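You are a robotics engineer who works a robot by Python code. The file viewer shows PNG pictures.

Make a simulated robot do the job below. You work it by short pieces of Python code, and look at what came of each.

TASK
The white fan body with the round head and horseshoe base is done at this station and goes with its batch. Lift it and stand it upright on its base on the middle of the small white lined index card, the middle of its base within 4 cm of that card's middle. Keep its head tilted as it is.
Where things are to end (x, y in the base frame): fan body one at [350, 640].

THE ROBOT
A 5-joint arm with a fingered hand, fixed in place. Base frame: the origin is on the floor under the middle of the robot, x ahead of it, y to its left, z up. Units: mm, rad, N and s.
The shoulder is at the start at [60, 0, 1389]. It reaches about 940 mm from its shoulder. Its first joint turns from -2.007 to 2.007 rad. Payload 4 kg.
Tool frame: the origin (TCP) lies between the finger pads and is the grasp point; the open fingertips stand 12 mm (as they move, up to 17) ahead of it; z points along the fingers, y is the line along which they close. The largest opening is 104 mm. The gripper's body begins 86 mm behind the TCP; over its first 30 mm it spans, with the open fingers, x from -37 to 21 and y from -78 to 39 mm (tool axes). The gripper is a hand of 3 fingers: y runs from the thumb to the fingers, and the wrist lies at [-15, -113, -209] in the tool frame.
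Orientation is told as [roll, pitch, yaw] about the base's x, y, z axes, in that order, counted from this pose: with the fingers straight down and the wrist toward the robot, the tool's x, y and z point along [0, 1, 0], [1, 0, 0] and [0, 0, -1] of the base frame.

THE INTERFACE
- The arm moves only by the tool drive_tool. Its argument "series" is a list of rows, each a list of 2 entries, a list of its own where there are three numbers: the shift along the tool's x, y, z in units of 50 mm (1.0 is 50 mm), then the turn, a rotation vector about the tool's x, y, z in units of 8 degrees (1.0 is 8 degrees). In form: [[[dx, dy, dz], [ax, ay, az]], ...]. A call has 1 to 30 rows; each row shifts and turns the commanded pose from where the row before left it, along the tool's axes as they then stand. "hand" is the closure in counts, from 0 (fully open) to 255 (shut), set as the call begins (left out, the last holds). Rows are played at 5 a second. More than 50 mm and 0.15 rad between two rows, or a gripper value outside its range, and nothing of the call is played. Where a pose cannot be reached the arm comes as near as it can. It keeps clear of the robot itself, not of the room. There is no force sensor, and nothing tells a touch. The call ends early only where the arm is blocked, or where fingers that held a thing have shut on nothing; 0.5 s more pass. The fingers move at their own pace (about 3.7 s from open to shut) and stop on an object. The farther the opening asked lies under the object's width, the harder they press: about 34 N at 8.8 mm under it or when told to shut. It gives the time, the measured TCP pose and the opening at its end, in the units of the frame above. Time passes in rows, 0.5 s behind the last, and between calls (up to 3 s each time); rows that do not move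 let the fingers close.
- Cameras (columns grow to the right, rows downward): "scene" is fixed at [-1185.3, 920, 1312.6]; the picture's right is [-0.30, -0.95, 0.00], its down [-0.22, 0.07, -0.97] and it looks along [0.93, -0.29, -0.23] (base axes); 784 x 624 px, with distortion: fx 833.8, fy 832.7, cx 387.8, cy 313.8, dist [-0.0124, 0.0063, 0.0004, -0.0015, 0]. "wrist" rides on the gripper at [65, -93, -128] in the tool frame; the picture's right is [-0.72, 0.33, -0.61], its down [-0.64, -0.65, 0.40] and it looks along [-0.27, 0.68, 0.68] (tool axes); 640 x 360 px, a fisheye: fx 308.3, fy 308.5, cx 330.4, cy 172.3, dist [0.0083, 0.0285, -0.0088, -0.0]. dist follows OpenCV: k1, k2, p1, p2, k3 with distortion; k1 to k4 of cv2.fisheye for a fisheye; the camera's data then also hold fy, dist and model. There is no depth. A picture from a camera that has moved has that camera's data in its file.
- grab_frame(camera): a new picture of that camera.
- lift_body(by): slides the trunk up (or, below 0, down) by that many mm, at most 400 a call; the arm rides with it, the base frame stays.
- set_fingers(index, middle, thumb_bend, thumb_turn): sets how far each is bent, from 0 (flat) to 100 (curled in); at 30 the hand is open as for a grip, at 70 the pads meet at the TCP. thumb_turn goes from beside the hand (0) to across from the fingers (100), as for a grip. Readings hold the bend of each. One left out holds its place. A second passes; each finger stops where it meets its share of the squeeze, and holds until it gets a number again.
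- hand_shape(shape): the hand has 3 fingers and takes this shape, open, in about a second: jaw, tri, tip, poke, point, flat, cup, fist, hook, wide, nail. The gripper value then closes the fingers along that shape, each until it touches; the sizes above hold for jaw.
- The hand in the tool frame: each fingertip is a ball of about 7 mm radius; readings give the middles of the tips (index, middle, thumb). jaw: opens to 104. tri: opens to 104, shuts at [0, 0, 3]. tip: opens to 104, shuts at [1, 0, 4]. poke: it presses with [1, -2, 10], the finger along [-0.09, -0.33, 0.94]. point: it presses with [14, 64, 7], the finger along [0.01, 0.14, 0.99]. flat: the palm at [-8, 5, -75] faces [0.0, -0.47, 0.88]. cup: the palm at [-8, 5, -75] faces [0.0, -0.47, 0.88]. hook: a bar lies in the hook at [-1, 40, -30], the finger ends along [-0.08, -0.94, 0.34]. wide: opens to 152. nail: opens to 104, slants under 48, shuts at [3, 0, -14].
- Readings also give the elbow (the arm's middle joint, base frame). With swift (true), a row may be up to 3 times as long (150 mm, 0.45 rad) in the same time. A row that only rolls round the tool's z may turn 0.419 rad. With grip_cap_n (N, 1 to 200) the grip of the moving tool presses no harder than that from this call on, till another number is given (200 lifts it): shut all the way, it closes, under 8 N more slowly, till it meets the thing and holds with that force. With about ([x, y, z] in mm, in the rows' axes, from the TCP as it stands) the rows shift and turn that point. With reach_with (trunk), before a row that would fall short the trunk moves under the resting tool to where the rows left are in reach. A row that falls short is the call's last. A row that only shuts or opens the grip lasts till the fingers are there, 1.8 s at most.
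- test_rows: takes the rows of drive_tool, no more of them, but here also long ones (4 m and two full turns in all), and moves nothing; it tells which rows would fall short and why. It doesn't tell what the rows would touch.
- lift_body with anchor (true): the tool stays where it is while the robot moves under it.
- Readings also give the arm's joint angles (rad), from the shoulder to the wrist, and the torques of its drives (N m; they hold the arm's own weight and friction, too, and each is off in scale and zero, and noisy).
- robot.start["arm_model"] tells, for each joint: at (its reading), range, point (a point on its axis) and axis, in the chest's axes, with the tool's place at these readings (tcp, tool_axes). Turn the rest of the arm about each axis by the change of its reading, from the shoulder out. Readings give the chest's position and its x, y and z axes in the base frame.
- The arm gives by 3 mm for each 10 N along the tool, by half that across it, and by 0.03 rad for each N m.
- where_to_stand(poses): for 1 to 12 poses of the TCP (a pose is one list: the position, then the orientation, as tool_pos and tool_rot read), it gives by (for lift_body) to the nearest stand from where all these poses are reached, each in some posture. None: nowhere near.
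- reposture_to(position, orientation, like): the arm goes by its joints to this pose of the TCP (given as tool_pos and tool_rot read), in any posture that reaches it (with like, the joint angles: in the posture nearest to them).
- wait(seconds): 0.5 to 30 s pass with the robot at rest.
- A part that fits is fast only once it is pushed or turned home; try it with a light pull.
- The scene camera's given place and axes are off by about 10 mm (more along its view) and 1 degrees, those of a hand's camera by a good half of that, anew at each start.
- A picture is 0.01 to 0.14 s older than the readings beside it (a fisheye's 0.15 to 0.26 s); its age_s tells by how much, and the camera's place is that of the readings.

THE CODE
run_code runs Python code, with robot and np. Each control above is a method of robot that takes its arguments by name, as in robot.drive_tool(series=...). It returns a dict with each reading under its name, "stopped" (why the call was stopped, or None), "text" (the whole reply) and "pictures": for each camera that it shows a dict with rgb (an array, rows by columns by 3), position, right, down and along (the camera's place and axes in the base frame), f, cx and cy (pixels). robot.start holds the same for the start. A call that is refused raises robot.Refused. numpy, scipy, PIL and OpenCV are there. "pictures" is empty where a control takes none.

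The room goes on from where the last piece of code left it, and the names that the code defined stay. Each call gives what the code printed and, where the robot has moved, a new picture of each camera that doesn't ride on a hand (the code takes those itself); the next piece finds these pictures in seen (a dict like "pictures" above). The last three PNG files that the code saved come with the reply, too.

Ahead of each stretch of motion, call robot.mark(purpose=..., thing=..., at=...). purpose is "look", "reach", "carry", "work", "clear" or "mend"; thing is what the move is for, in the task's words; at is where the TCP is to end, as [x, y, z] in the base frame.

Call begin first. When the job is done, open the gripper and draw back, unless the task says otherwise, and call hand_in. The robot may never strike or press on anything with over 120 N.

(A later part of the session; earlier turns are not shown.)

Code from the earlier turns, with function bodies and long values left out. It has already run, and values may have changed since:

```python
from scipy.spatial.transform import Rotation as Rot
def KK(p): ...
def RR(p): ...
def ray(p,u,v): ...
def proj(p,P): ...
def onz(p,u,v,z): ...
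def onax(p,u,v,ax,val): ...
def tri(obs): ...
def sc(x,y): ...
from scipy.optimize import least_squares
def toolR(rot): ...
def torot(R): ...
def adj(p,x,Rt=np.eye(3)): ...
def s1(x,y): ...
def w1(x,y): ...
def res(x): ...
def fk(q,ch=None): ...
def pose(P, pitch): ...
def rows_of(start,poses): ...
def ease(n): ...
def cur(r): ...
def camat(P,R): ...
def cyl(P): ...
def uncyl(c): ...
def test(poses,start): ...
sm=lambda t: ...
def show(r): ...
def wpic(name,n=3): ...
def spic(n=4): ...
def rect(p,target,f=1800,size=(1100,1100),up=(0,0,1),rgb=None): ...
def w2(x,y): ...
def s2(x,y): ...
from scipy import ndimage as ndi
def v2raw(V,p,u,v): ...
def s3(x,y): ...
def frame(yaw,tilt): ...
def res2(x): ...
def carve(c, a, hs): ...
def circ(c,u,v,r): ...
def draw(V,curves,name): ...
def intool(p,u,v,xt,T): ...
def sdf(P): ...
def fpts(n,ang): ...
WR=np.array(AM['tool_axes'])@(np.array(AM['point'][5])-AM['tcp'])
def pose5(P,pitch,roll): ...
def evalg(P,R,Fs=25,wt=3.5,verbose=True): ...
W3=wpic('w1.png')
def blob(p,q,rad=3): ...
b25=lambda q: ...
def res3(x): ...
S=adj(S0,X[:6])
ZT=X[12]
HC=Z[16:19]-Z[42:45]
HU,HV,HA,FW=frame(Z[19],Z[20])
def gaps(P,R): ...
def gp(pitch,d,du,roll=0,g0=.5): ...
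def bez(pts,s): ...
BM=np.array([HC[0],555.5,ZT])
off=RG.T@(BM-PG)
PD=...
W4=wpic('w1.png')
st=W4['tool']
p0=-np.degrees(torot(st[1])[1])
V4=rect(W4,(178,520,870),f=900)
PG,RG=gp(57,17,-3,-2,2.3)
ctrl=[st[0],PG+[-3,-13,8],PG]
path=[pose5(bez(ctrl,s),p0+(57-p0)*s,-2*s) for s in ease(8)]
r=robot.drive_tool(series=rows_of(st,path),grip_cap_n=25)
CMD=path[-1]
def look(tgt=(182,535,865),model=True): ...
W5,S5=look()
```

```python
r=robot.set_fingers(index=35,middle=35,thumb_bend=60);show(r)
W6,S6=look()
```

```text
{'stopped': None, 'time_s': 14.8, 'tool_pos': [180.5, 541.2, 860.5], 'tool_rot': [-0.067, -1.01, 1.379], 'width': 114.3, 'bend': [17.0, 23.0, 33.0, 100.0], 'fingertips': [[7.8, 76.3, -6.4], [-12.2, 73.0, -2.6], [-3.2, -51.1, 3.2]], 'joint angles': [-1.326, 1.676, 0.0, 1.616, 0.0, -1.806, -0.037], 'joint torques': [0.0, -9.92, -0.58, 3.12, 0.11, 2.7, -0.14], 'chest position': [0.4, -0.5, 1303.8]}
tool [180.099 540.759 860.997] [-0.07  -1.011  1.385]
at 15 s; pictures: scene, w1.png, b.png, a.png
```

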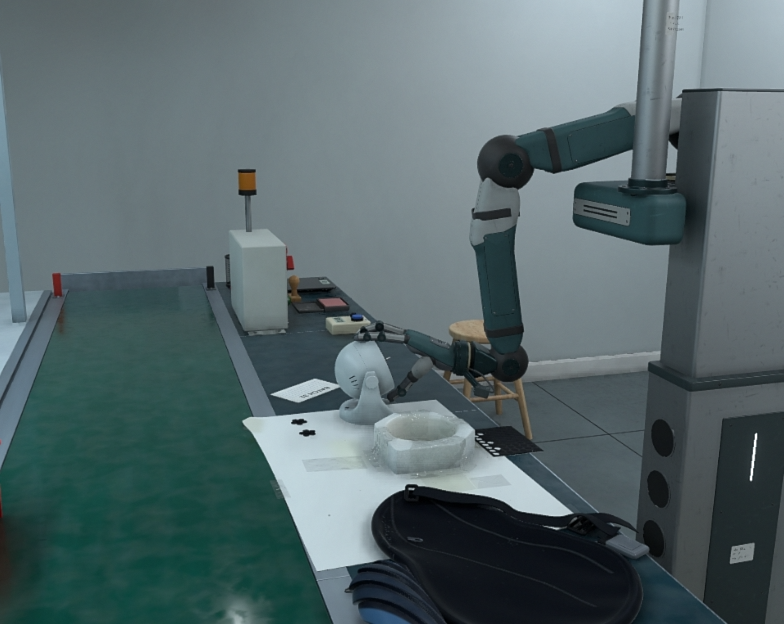

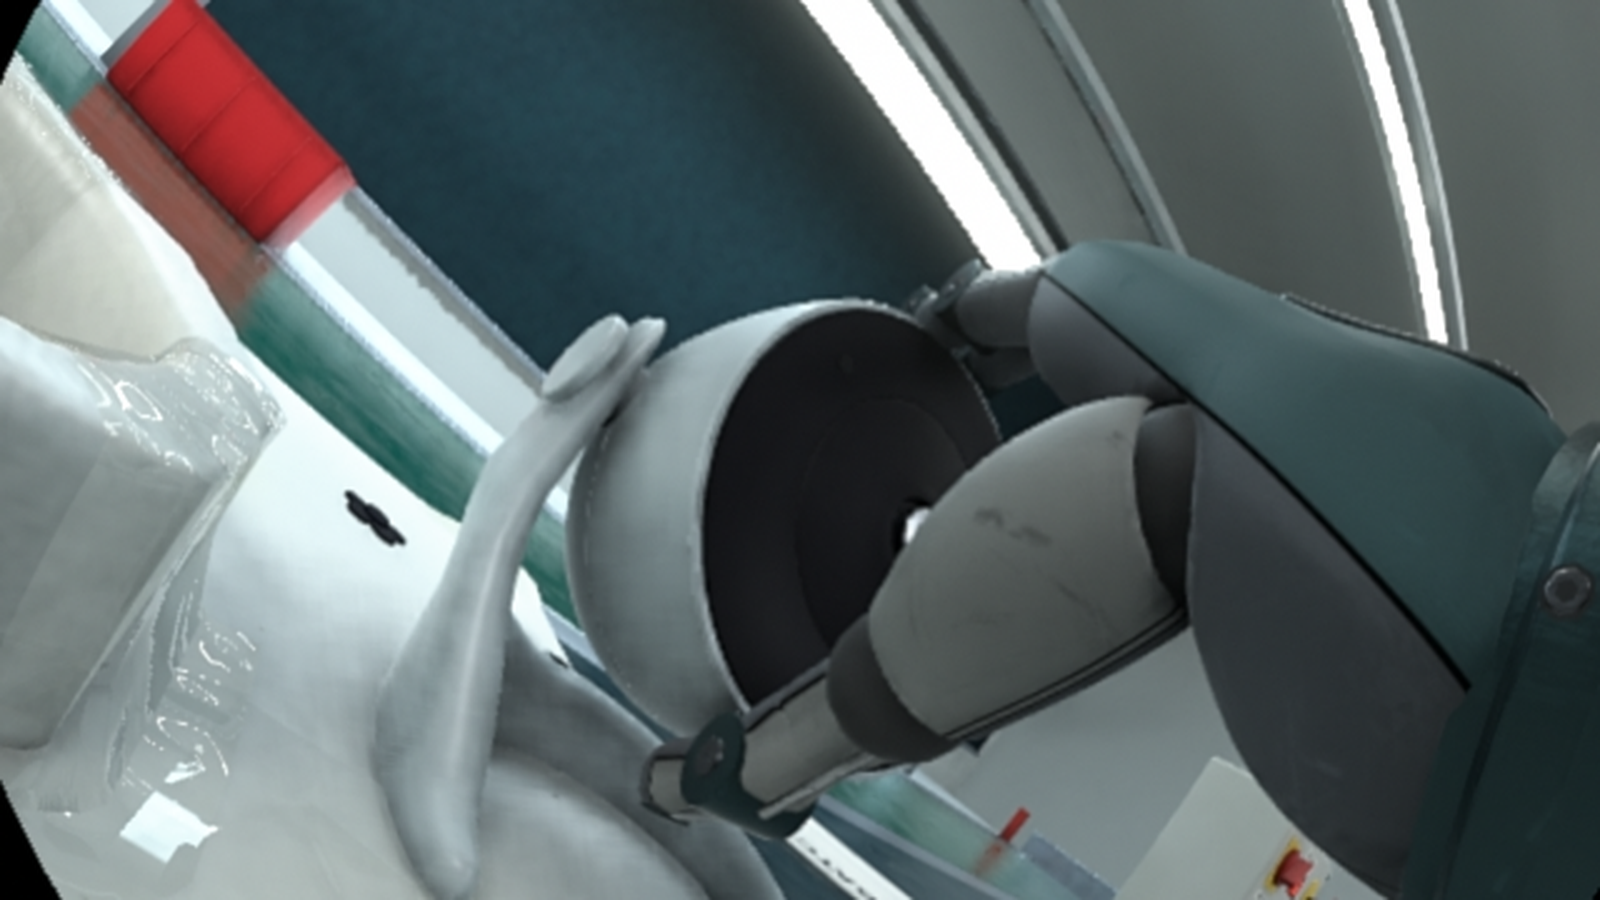

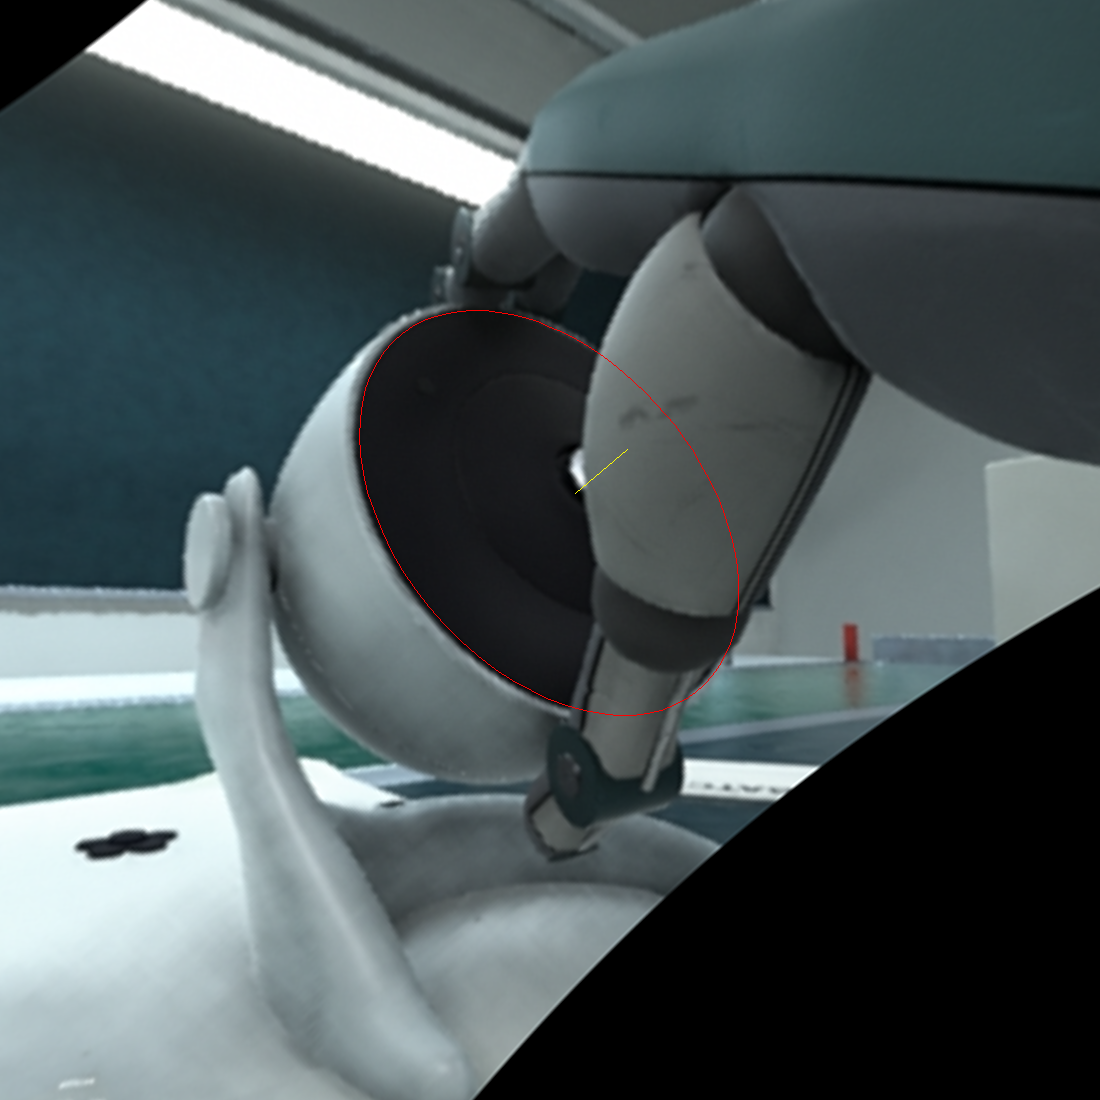

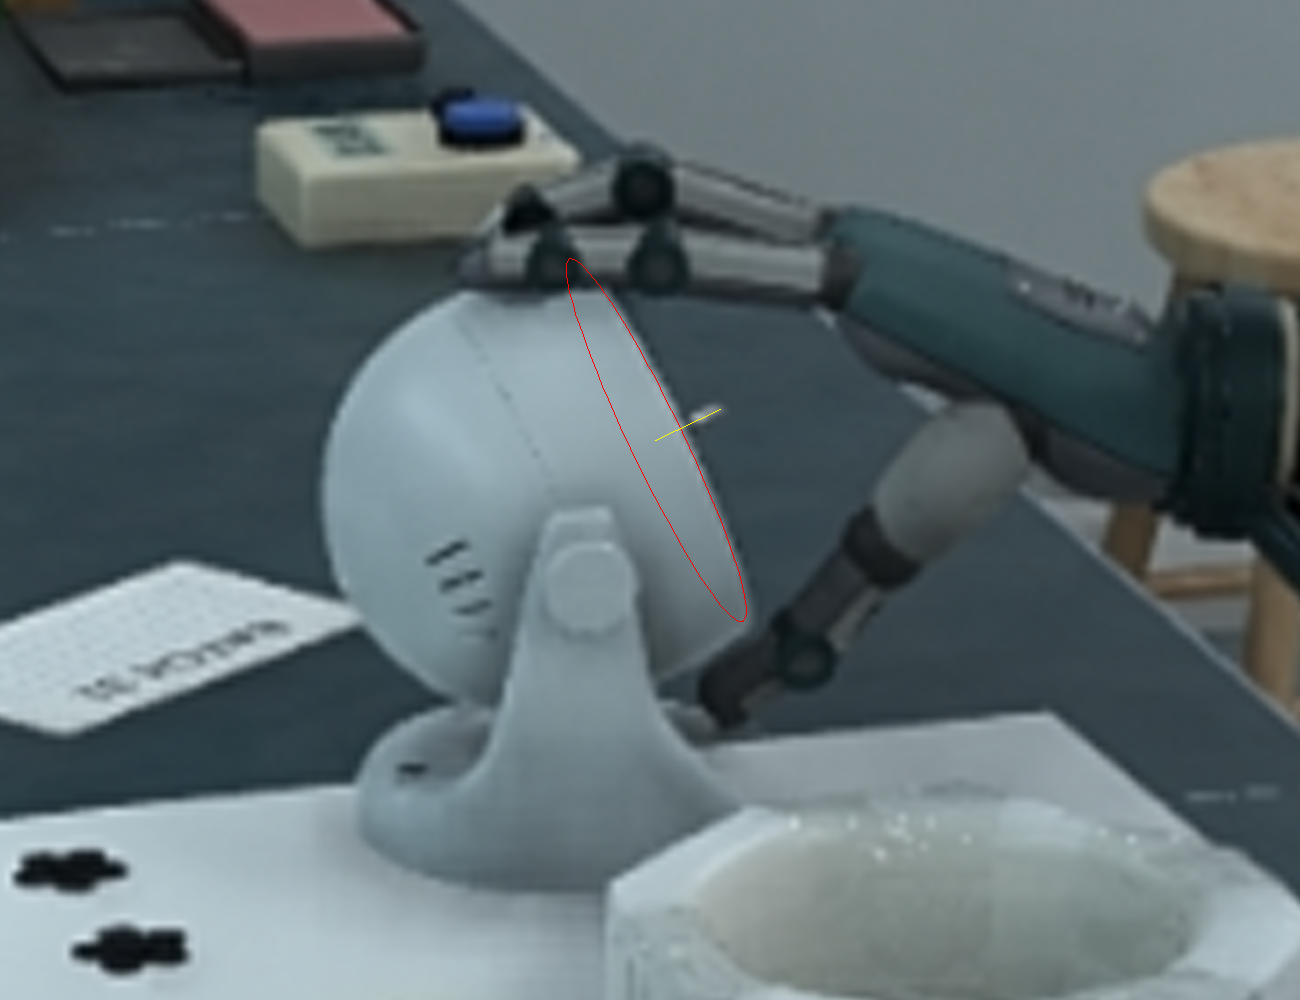

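```python
print(r['text'])
r=robot.wait(seconds=0.5);print(r['text'])
```

```text
time_s: 14.8
tool_pos: [180.5, 541.2, 860.5]
tool_rot: [-0.067, -1.01, 1.379]
width: 114.3
shape: fingers
bend: [17.0, 23.0, 33.0, 100.0]
fingertips: [[7.8, 76.3, -6.4], [-12.2, 73.0, -2.6], [-3.2, -51.1, 3.2]]
joint angles: [-1.326, 1.676, 0.0, 1.616, 0.0, -1.806, -0.037]
joint torques: [0.0, -9.92, -0.58, 3.12, 0.11, 2.7, -0.14]
elbow: [143.2, 323.8, 1233.5]
trunk travel left (down, up): [-817.0, 173.0]
chest position: [0.4, -0.5, 1303.8]
chest axes: [[1.0, 0.0, 0.0003], [0.0, 1.0, 0.0008], [-0.0003, -0.0008, 1.0]]
time_s: 15.3
tool_pos: [180.3, 540.9, 860.9]
tool_rot: [-0.068, -1.012, 1.379]
width: 116.0
shape: fingers
bend: [15.0, 23.0, 33.0, 100.0]
fingertips: [[6.6, 77.8, -9.1], [-12.3, 71.8, -3.4], [-6.8, -49.9, 3.2]]
joint angles: [-1.326, 1.676, 0.0, 1.616, 0.0, -1.808, -0.037]
joint torques: [-0.35, -9.51, -0.66, 3.13, 0.07, 2.88, -0.19]
elbow: [143.2, 323.8, 1233.5]
trunk travel left (down, up): [-817.0, 173.0]
chest position: [0.3, -0.7, 1303.8]
chest axes: [[1.0, 0.0, 0.0003], [0.0, 1.0, 0.0009], [-0.0003, -0.0009, 1.0]]
at 15 s; pictures: scene
```

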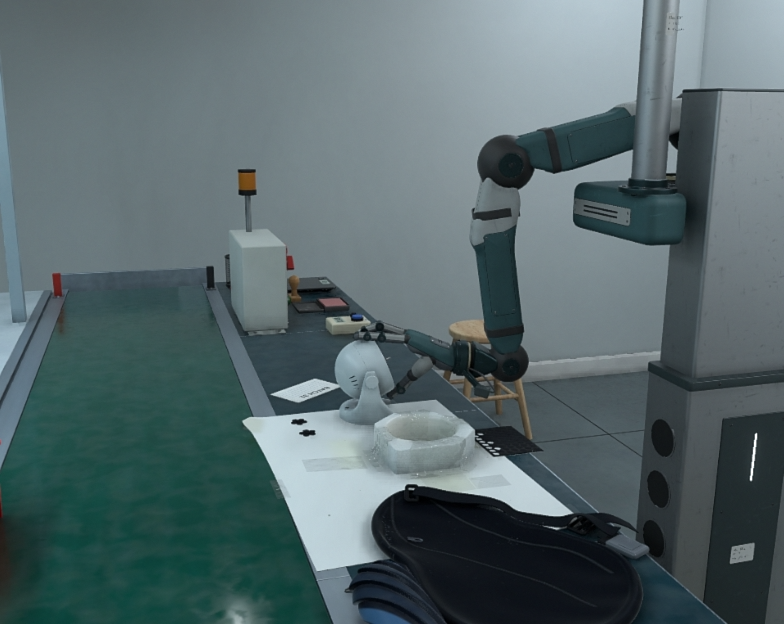

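```python
W7=wpic('w0.png');r7=r
print(np.abs(W7['rgb'].astype(float)-W6['rgb']).mean())
path=[pose5(PG+np.array([0,0,24])*s,57,-2) for s in ease(7)]
robot.mark(purpose='carry',thing='white fan body',at=PD.round().tolist())
r=robot.drive_tool(series=rows_of(CMD,path));show(r);CMD=path[-1]
W8,S8=look()
```

```text
6.4367491319444445
{'stopped': None, 'time_s': 17.1, 'tool_pos': [180.7, 540.6, 878.0], 'tool_rot': [-0.067, -0.994, 1.382], 'width': 108.1, 'bend': [26.0, 30.0, 38.0, 98.0], 'fingertips': [[6.9, 64.7, 0.3], [-9.3, 60.1, 0.0], [-0.8, -58.0, 1.4]], 'joint angles': [-1.325, 1.609, 0.0, 1.696, 0.0, -1.805, -0.038], 'joint torques': [-0.42, -19.78, -0.74, -0.07, 0.07, -1.66, 0.1], 'chest position': [0.3, 0.4, 1303.6]}
tool [182.553 540.818 877.579] [-0.069 -0.995  1.381]
at 17 s; pictures: scene, w1.png, b.png, a.png
```

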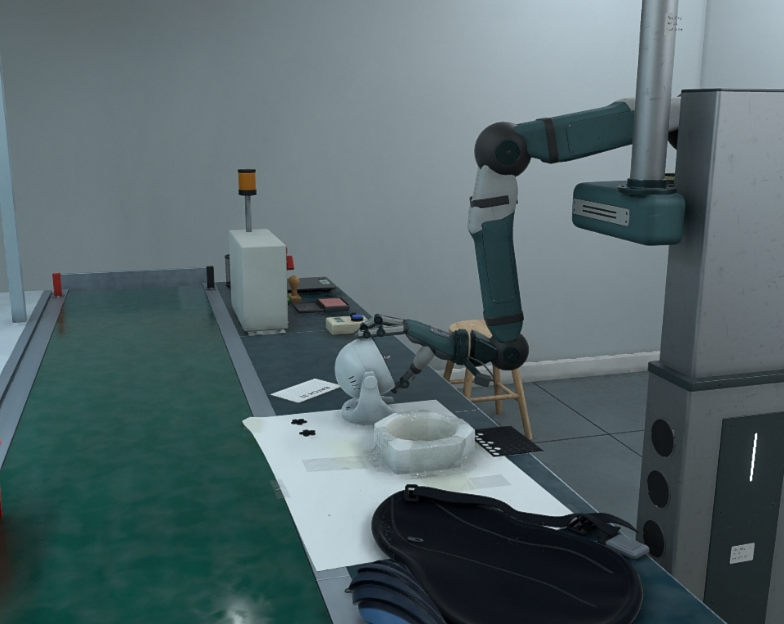

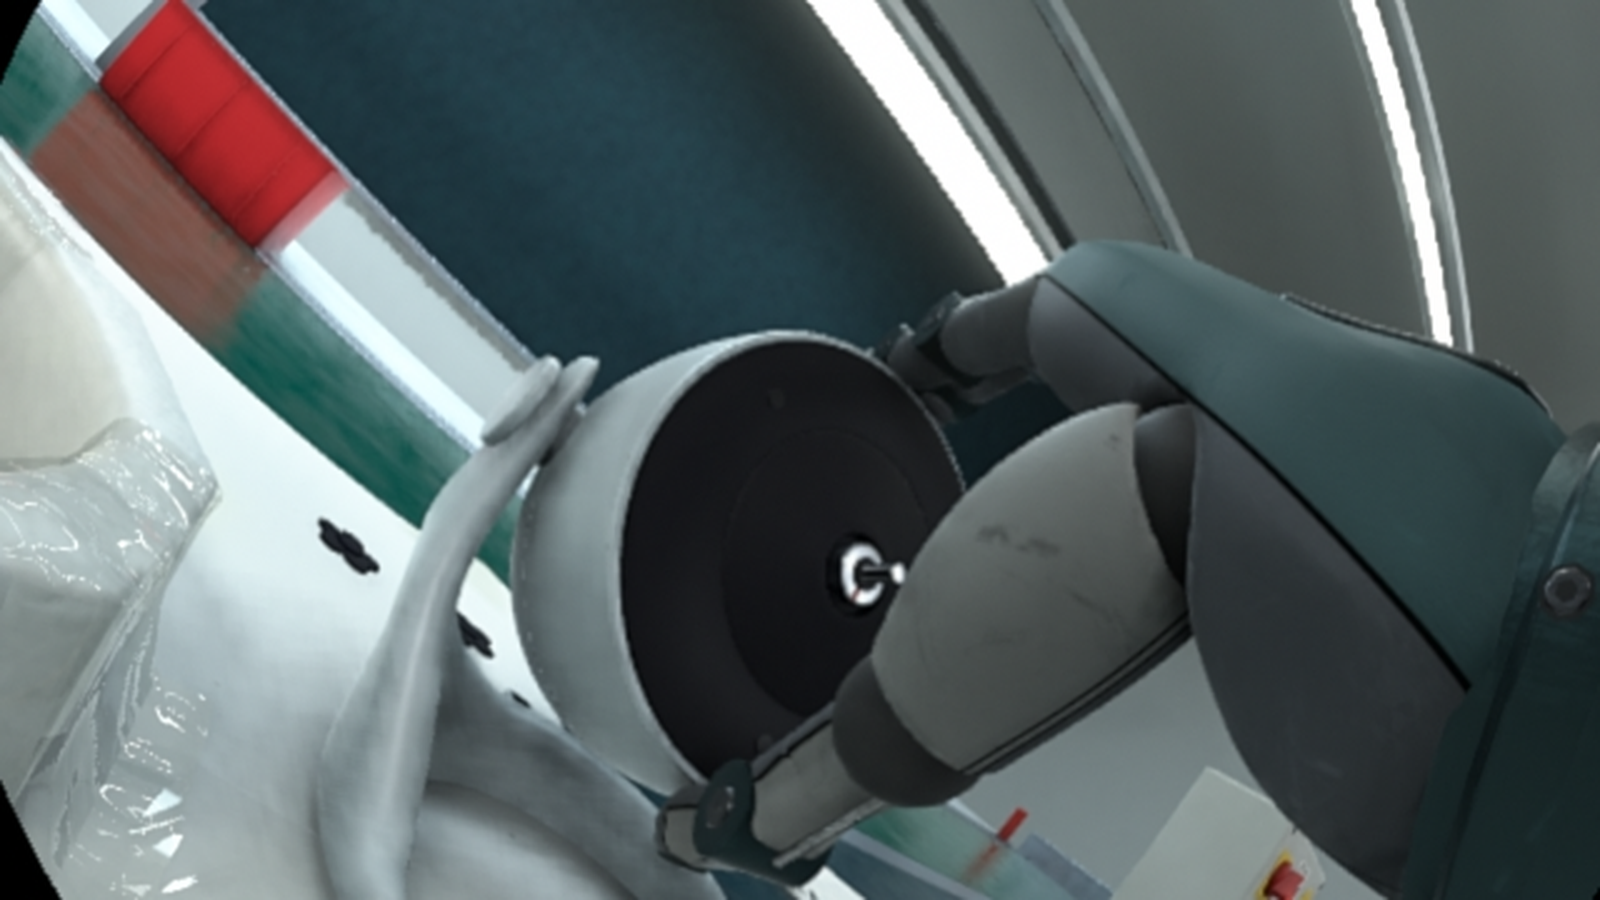

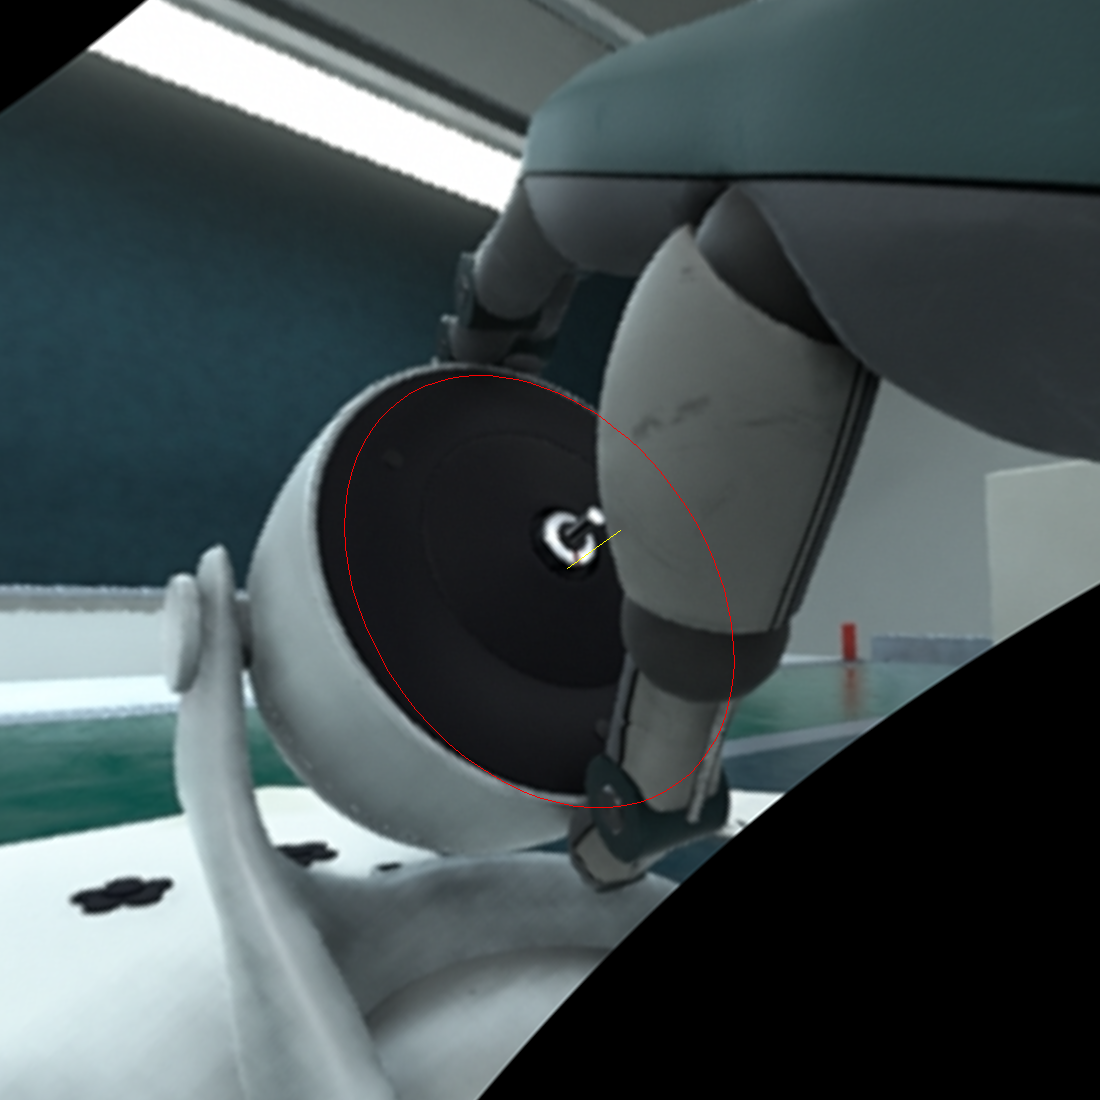

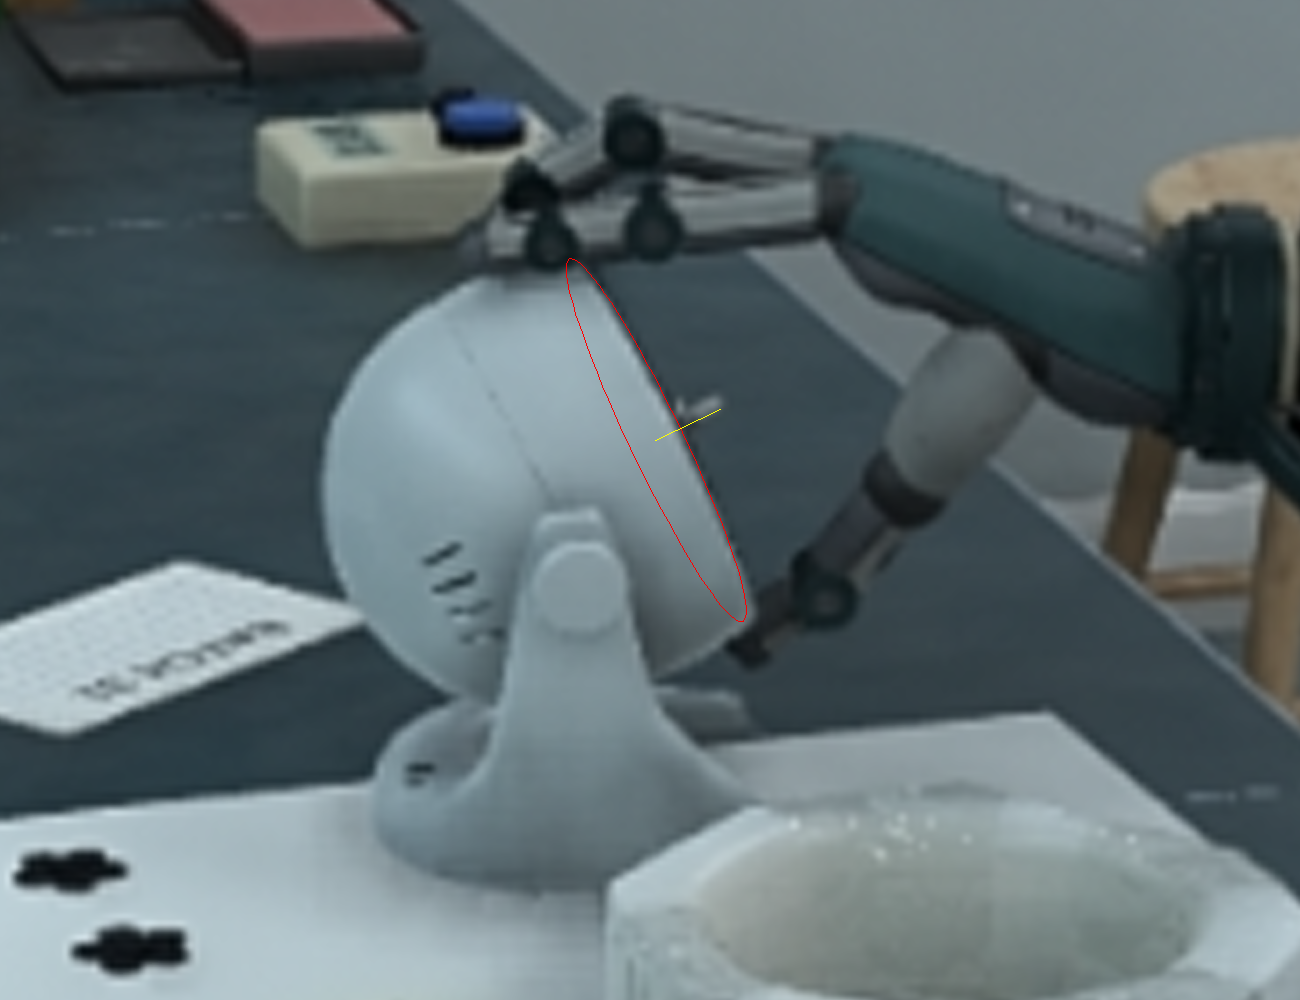

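```python
def rimpts(Wn,cen,angs,r0=60,r1=330,f=750,thr=75):
    T=Wn['tool'];V=rect(Wn,T[0]+T[1]@[0,0,-10],f=f);g=V['rgb'].mean(2);out=[]
    for a_ in np.radians(angs):
        rr=np.arange(r0,r1,.5);vals=ndi.map_coordinates(g,[cen[1]+rr*np.sin(a_),cen[0]+rr*np.cos(a_)],order=1);i=np.argmax(vals>thr)
        if i: out.append(v2raw(V,Wn,cen[0]+rr[i]*np.cos(a_),cen[1]+rr[i]*np.sin(a_)))
    return out,V
def fithead(Wn,rm,pts,x0=None):
    B=np.array([HU,HV,HA]).T
    def f(x):
        c=x[:3];Rh=Rot.from_rotvec(x[3:]).as_matrix()@B;a=Rh[:,2];r=[]
        for q in rm:
            d=ray(Wn,*q);P=Wn['position']+d*((c-Wn['position'])@a)/(d@a);r.append((np.linalg.norm(P-c)-49.9)/.6)
        for cam,loc,q,sg in pts: r+=list((proj(cam,c+Rh@loc)[0]-q)/sg)
        return np.array(r)
    o=least_squares(f,np.r_[HC,0,0,0] if x0 is None else x0,x_scale='jac',loss='soft_l1');Rh=Rot.from_rotvec(o.x[3:]).as_matrix()@B
    print('c',o.x[:3],'tilt %.1f yaw %.1f roll %.1f'%(np.degrees(np.arcsin(Rh[2,2])),np.degrees(np.arctan2(Rh[1,0],Rh[0,0])),np.degrees(np.arcsin(Rh[2,0]))),'res',o.fun.round(1));return o.x[:3],Rh
SCR=[np.array([38.5*np.cos(t),38.5*np.sin(t),2.5]) for t in np.radians([150,30,270])];SH=np.array([0,0,18.1]);KN=np.array([-67.2,0,-38.6])
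rm,V=rimpts(W8,(520,570),np.arange(80,280,10),100)
Vs=rect(S,(182,535,865),f=6000,rgb=S8,size=(1300,1000))
c8,R8=fithead(W8,rm,[(W8,SCR[0],blob(W8,b25((776,399))),.7),(W8,SH,b25((901,573)),1.5),(W8,KN,v2raw(V,W8,174,634),1.5),(S,KN,v2raw(Vs,S,581,590),.5),(S,SH,v2raw(Vs,S,721,402),.5)])
for t in r['fingertips']:
    e=R8.T@(W8['tool'][0]+W8['tool'][1]@t-c8);print(e,np.hypot(*e[:2]))
```

```text
c [181.217 533.755 882.961] tilt 17.6 yaw -0.9 roll 4.9 res [ 0.6 -0.1 -0.4 -0.7 -0.8 -0.6 -0.2  0.3  0.5  0.9  1.1  1.1  1.   0.4 -0.7 -2.4 -4.4 -6.1 43.8 -0.3 -0.5  0.1  1.1  0.5  0.2 -0.8  0.3  0.6  1.1]
[  4.804  59.181 -26.956] 59.37590921502454
[ 19.746  53.059 -22.163] 56.61431266839011
[ -7.828 -58.728   5.544] 59.24702352777608
at 17 s; pictures: none, as the robot has not moved
```

```python
rm,V=rimpts(W8,(520,570),np.arange(80,255,10),100,thr=65)
rm+=[v2raw(V,W8,*q) for q in [(520,373),(560,390),(590,412)]]
c8,R8=fithead(W8,rm,[(W8,SCR[0],blob(W8,b25((776,399))),.7),(W8,SCR[2],b25((767,743)),1.5),(W8,SH,b25((901,573)),1.5),(W8,KN,v2raw(V,W8,174,634),1.5),(S,KN,v2raw(Vs,S,581,590),.5),(S,SH,v2raw(Vs,S,721,402),.5)],np.r_[HC+[-4,0,3],-.04,0,-.1])
for t in r['fingertips']:
    e=R8.T@(W8['tool'][0]+W8['tool'][1]@t-c8);print(e,np.hypot(*e[:2]))
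W9=wpic('w1.png');print(W9['tool'][0])
cs=[(circ(c8,R8[:,0],R8[:,1],50),'red'),(np.array([c8+18.1*R8[:,2],c8]),'yellow')]+[(circ(W8['tool'][0]+W8['tool'][1]@t,Vs['right'],Vs['down'],7),'lime') for t in r['fingertips']]
draw(rect(W9,W8['tool'][0]+W8['tool'][1]@[0,0,-10],f=750),cs[:2],'b.png');draw(rect(S,(182,535,865),f=6000,rgb=spic(),size=(1300,1000)),cs,'a.png')
```

```text
c [180.971 533.607 881.79 ] tilt 22.9 yaw -2.2 roll 1.2 res [-0.  -0.  -0.  -0.1 -0.1  0.   0.   0.4  0.3  0.3  0.4  0.3  0.3  0.1 -0.1 -0.5 -0.7 -0.3  1.5  0.9 -1.8 -0.1 -1.  -0.4  0.6 -0.1  0.3  0.   0.
 -0.7  0.6  0.2  0.7]
[  0.953  62.765 -20.982] 62.77240844685882
[ 16.286  57.263 -16.697] 59.534131742690114
[ -3.493 -58.253   0.308] 58.357284987180044
[182.553 540.818 877.579]
at 17 s; pictures: w1.png, b.png, a.png
```

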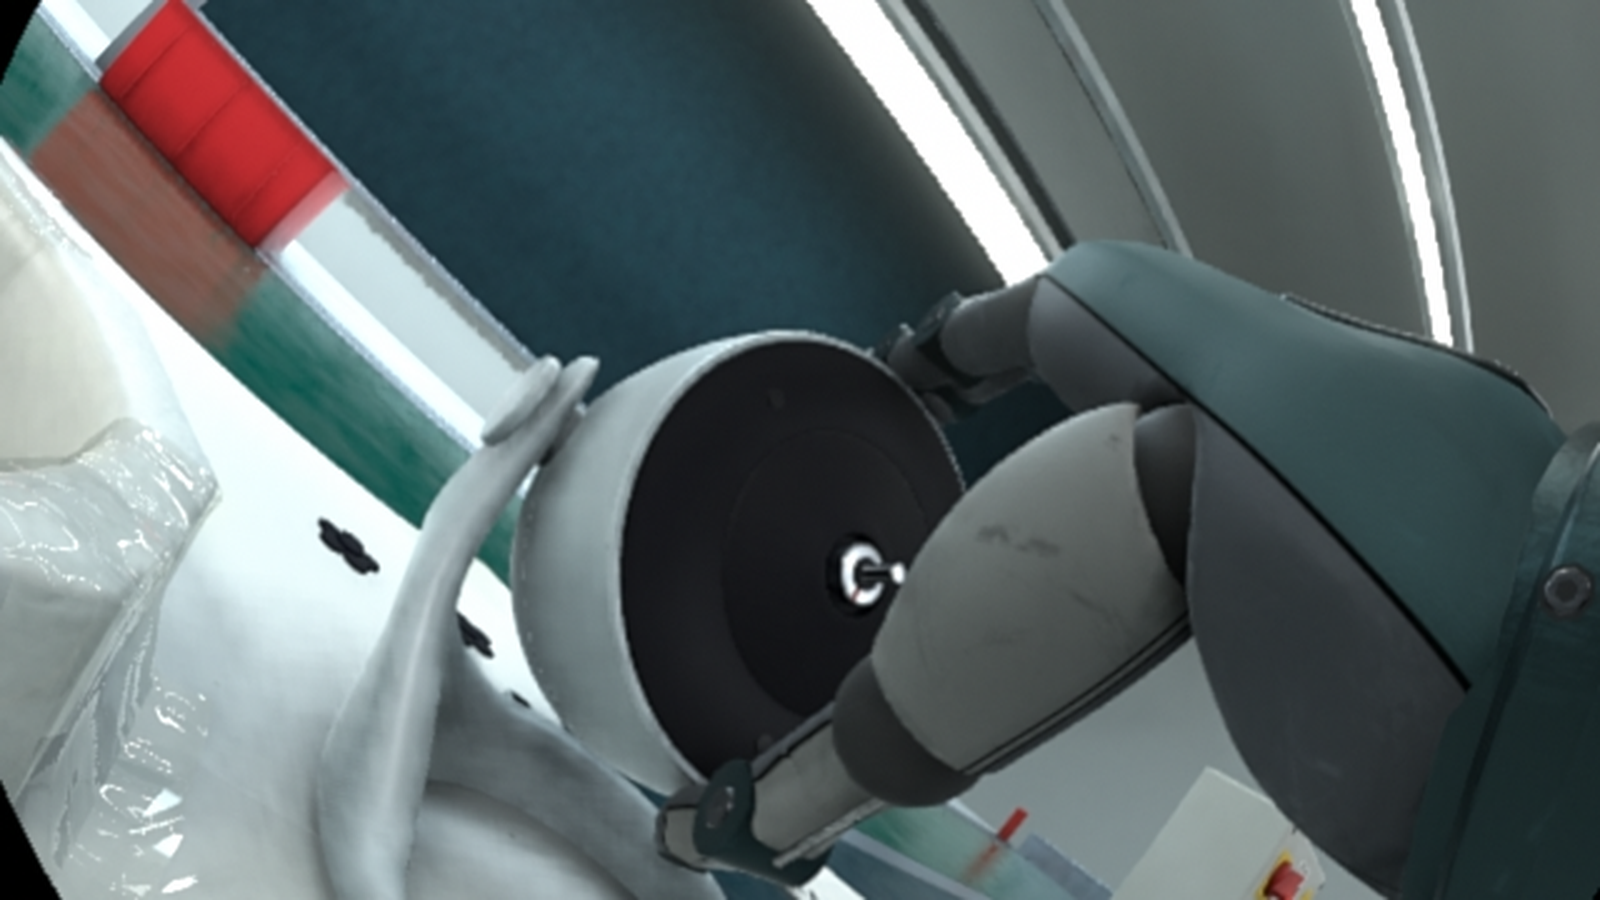

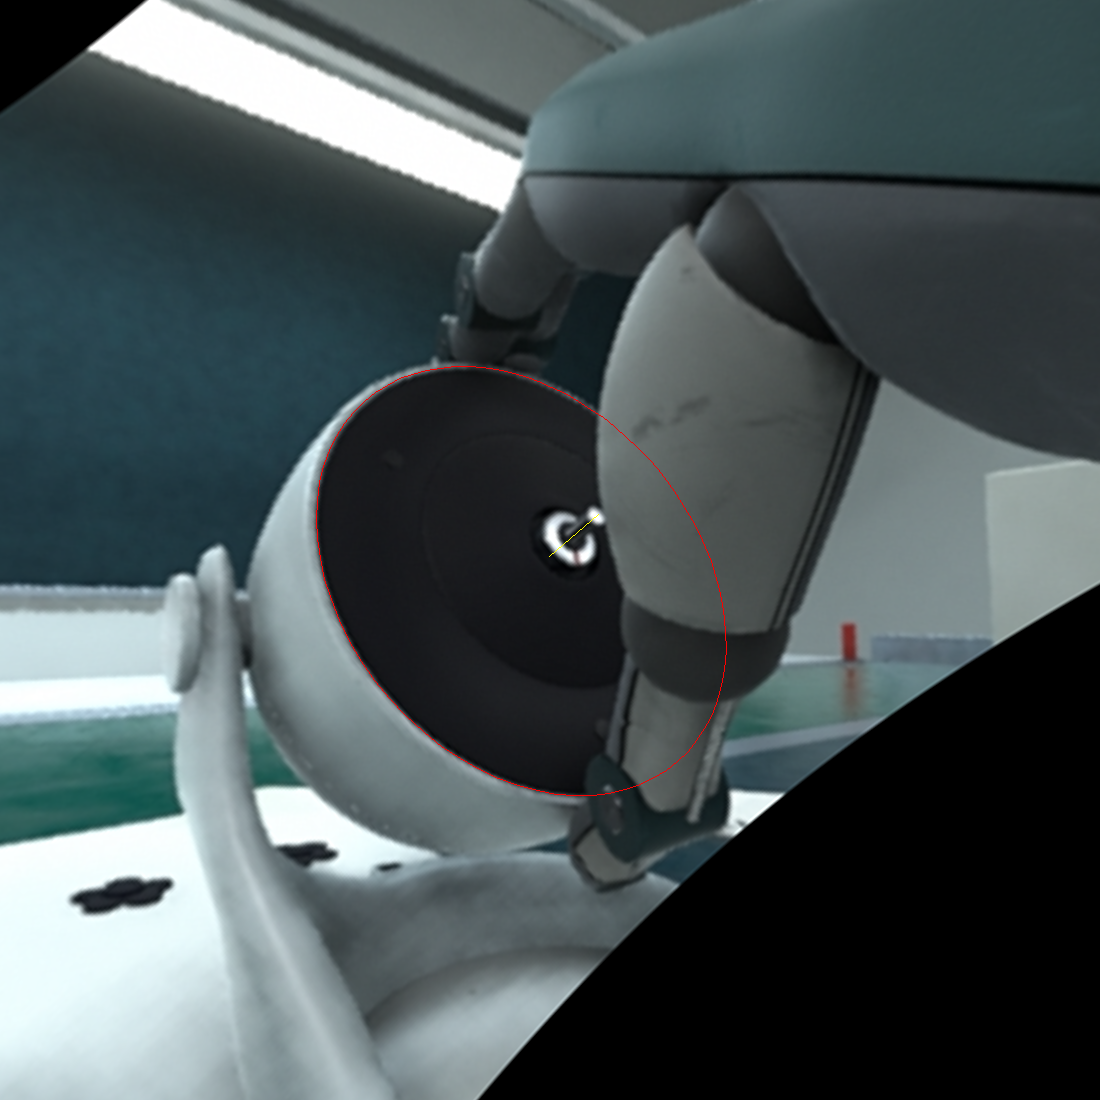

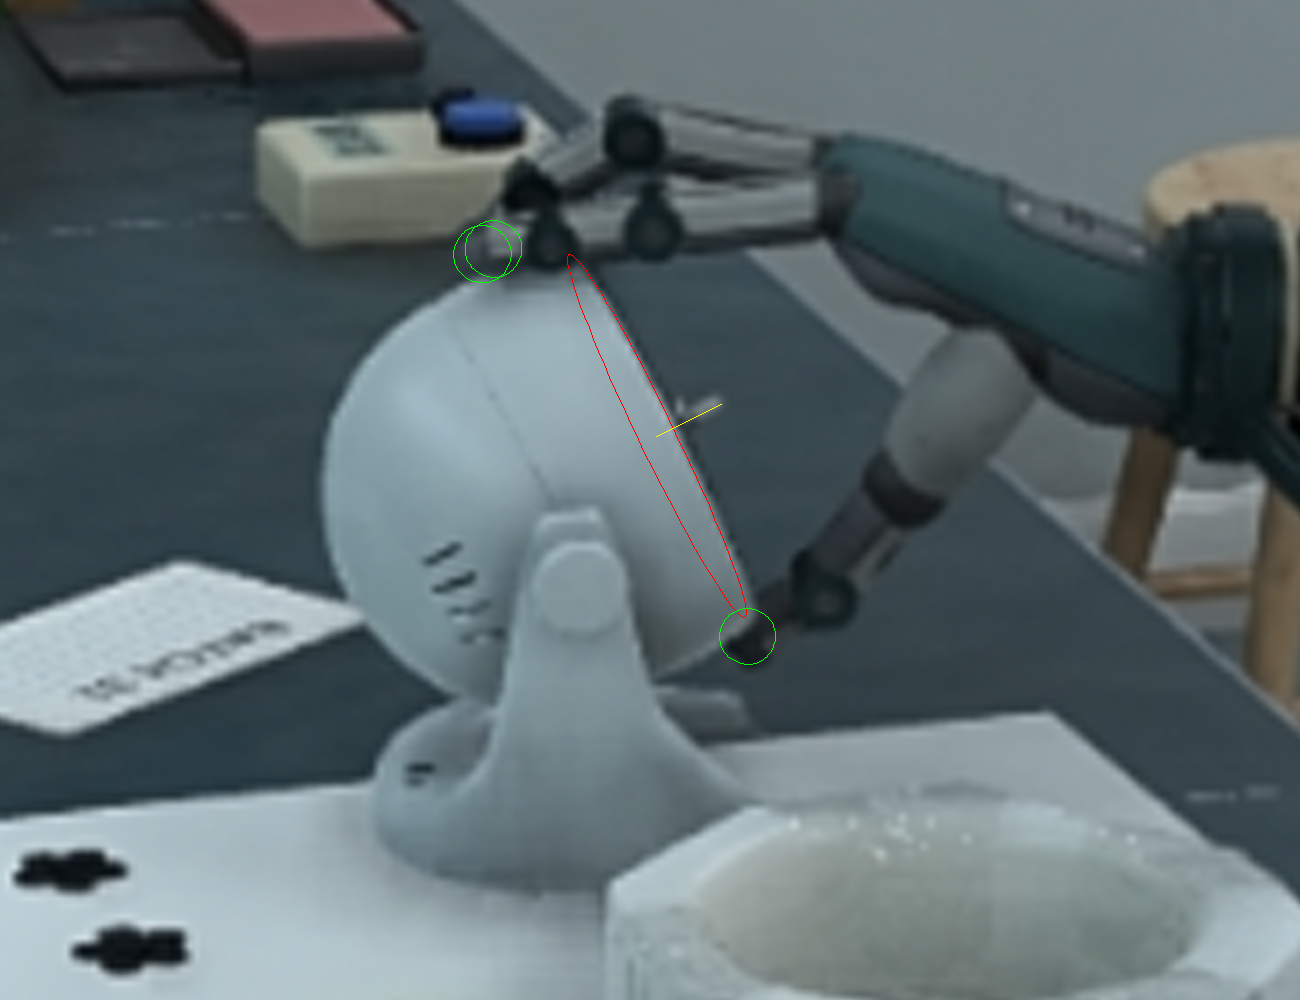

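```python
path=[pose5(CMD[0]+np.array([0,-1,-4])*s,57,-2) for s in ease(2)]
robot.mark(purpose='mend',thing='white fan body',at=[180,546,864])
r=robot.drive_tool(series=rows_of(CMD,path));show(r);CMD=path[-1]
r=robot.set_fingers(index=12,middle=17,thumb_bend=26);show(r)
W10,S10=look()
```

```text
{'stopped': None, 'time_s': 18.0, 'tool_pos': [181.8, 540.4, 877.3], 'tool_rot': [-0.065, -0.999, 1.375], 'width': 106.8, 'bend': [26.0, 30.0, 38.0, 100.0], 'fingertips': [[6.1, 64.8, 0.4], [-9.3, 60.1, 0.0], [-5.5, -56.1, 0.5]], 'joint angles': [-1.323, 1.62, 0.0, 1.686, 0.0, -1.81, -0.035], 'joint torques': [-0.39, -16.72, -0.41, 0.65, 0.07, -0.5, -0.1], 'chest position': [0.3, -0.1, 1303.7]}
{'stopped': None, 'time_s': 19.1, 'tool_pos': [181.6, 538.7, 875.3], 'tool_rot': [-0.067, -0.994, 1.379], 'width': 132.2, 'bend': [12.0, 18.0, 17.0, 99.0], 'fingertips': [[9.6, 82.9, -11.0], [-11.2, 80.1, -1.6], [2.9, -64.1, -0.4]], 'joint angles': [-1.325, 1.621, 0.0, 1.686, 0.0, -1.805, -0.038], 'joint torques': [-0.05, -18.44, -0.65, -0.11, 0.15, -1.22, 0.05], 'chest position': [0.3, 0.1, 1303.6]}
tool [181.535 538.818 875.184] [-0.069 -0.993  1.383]
at 19 s; pictures: scene, w1.png, b.png, a.png
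```

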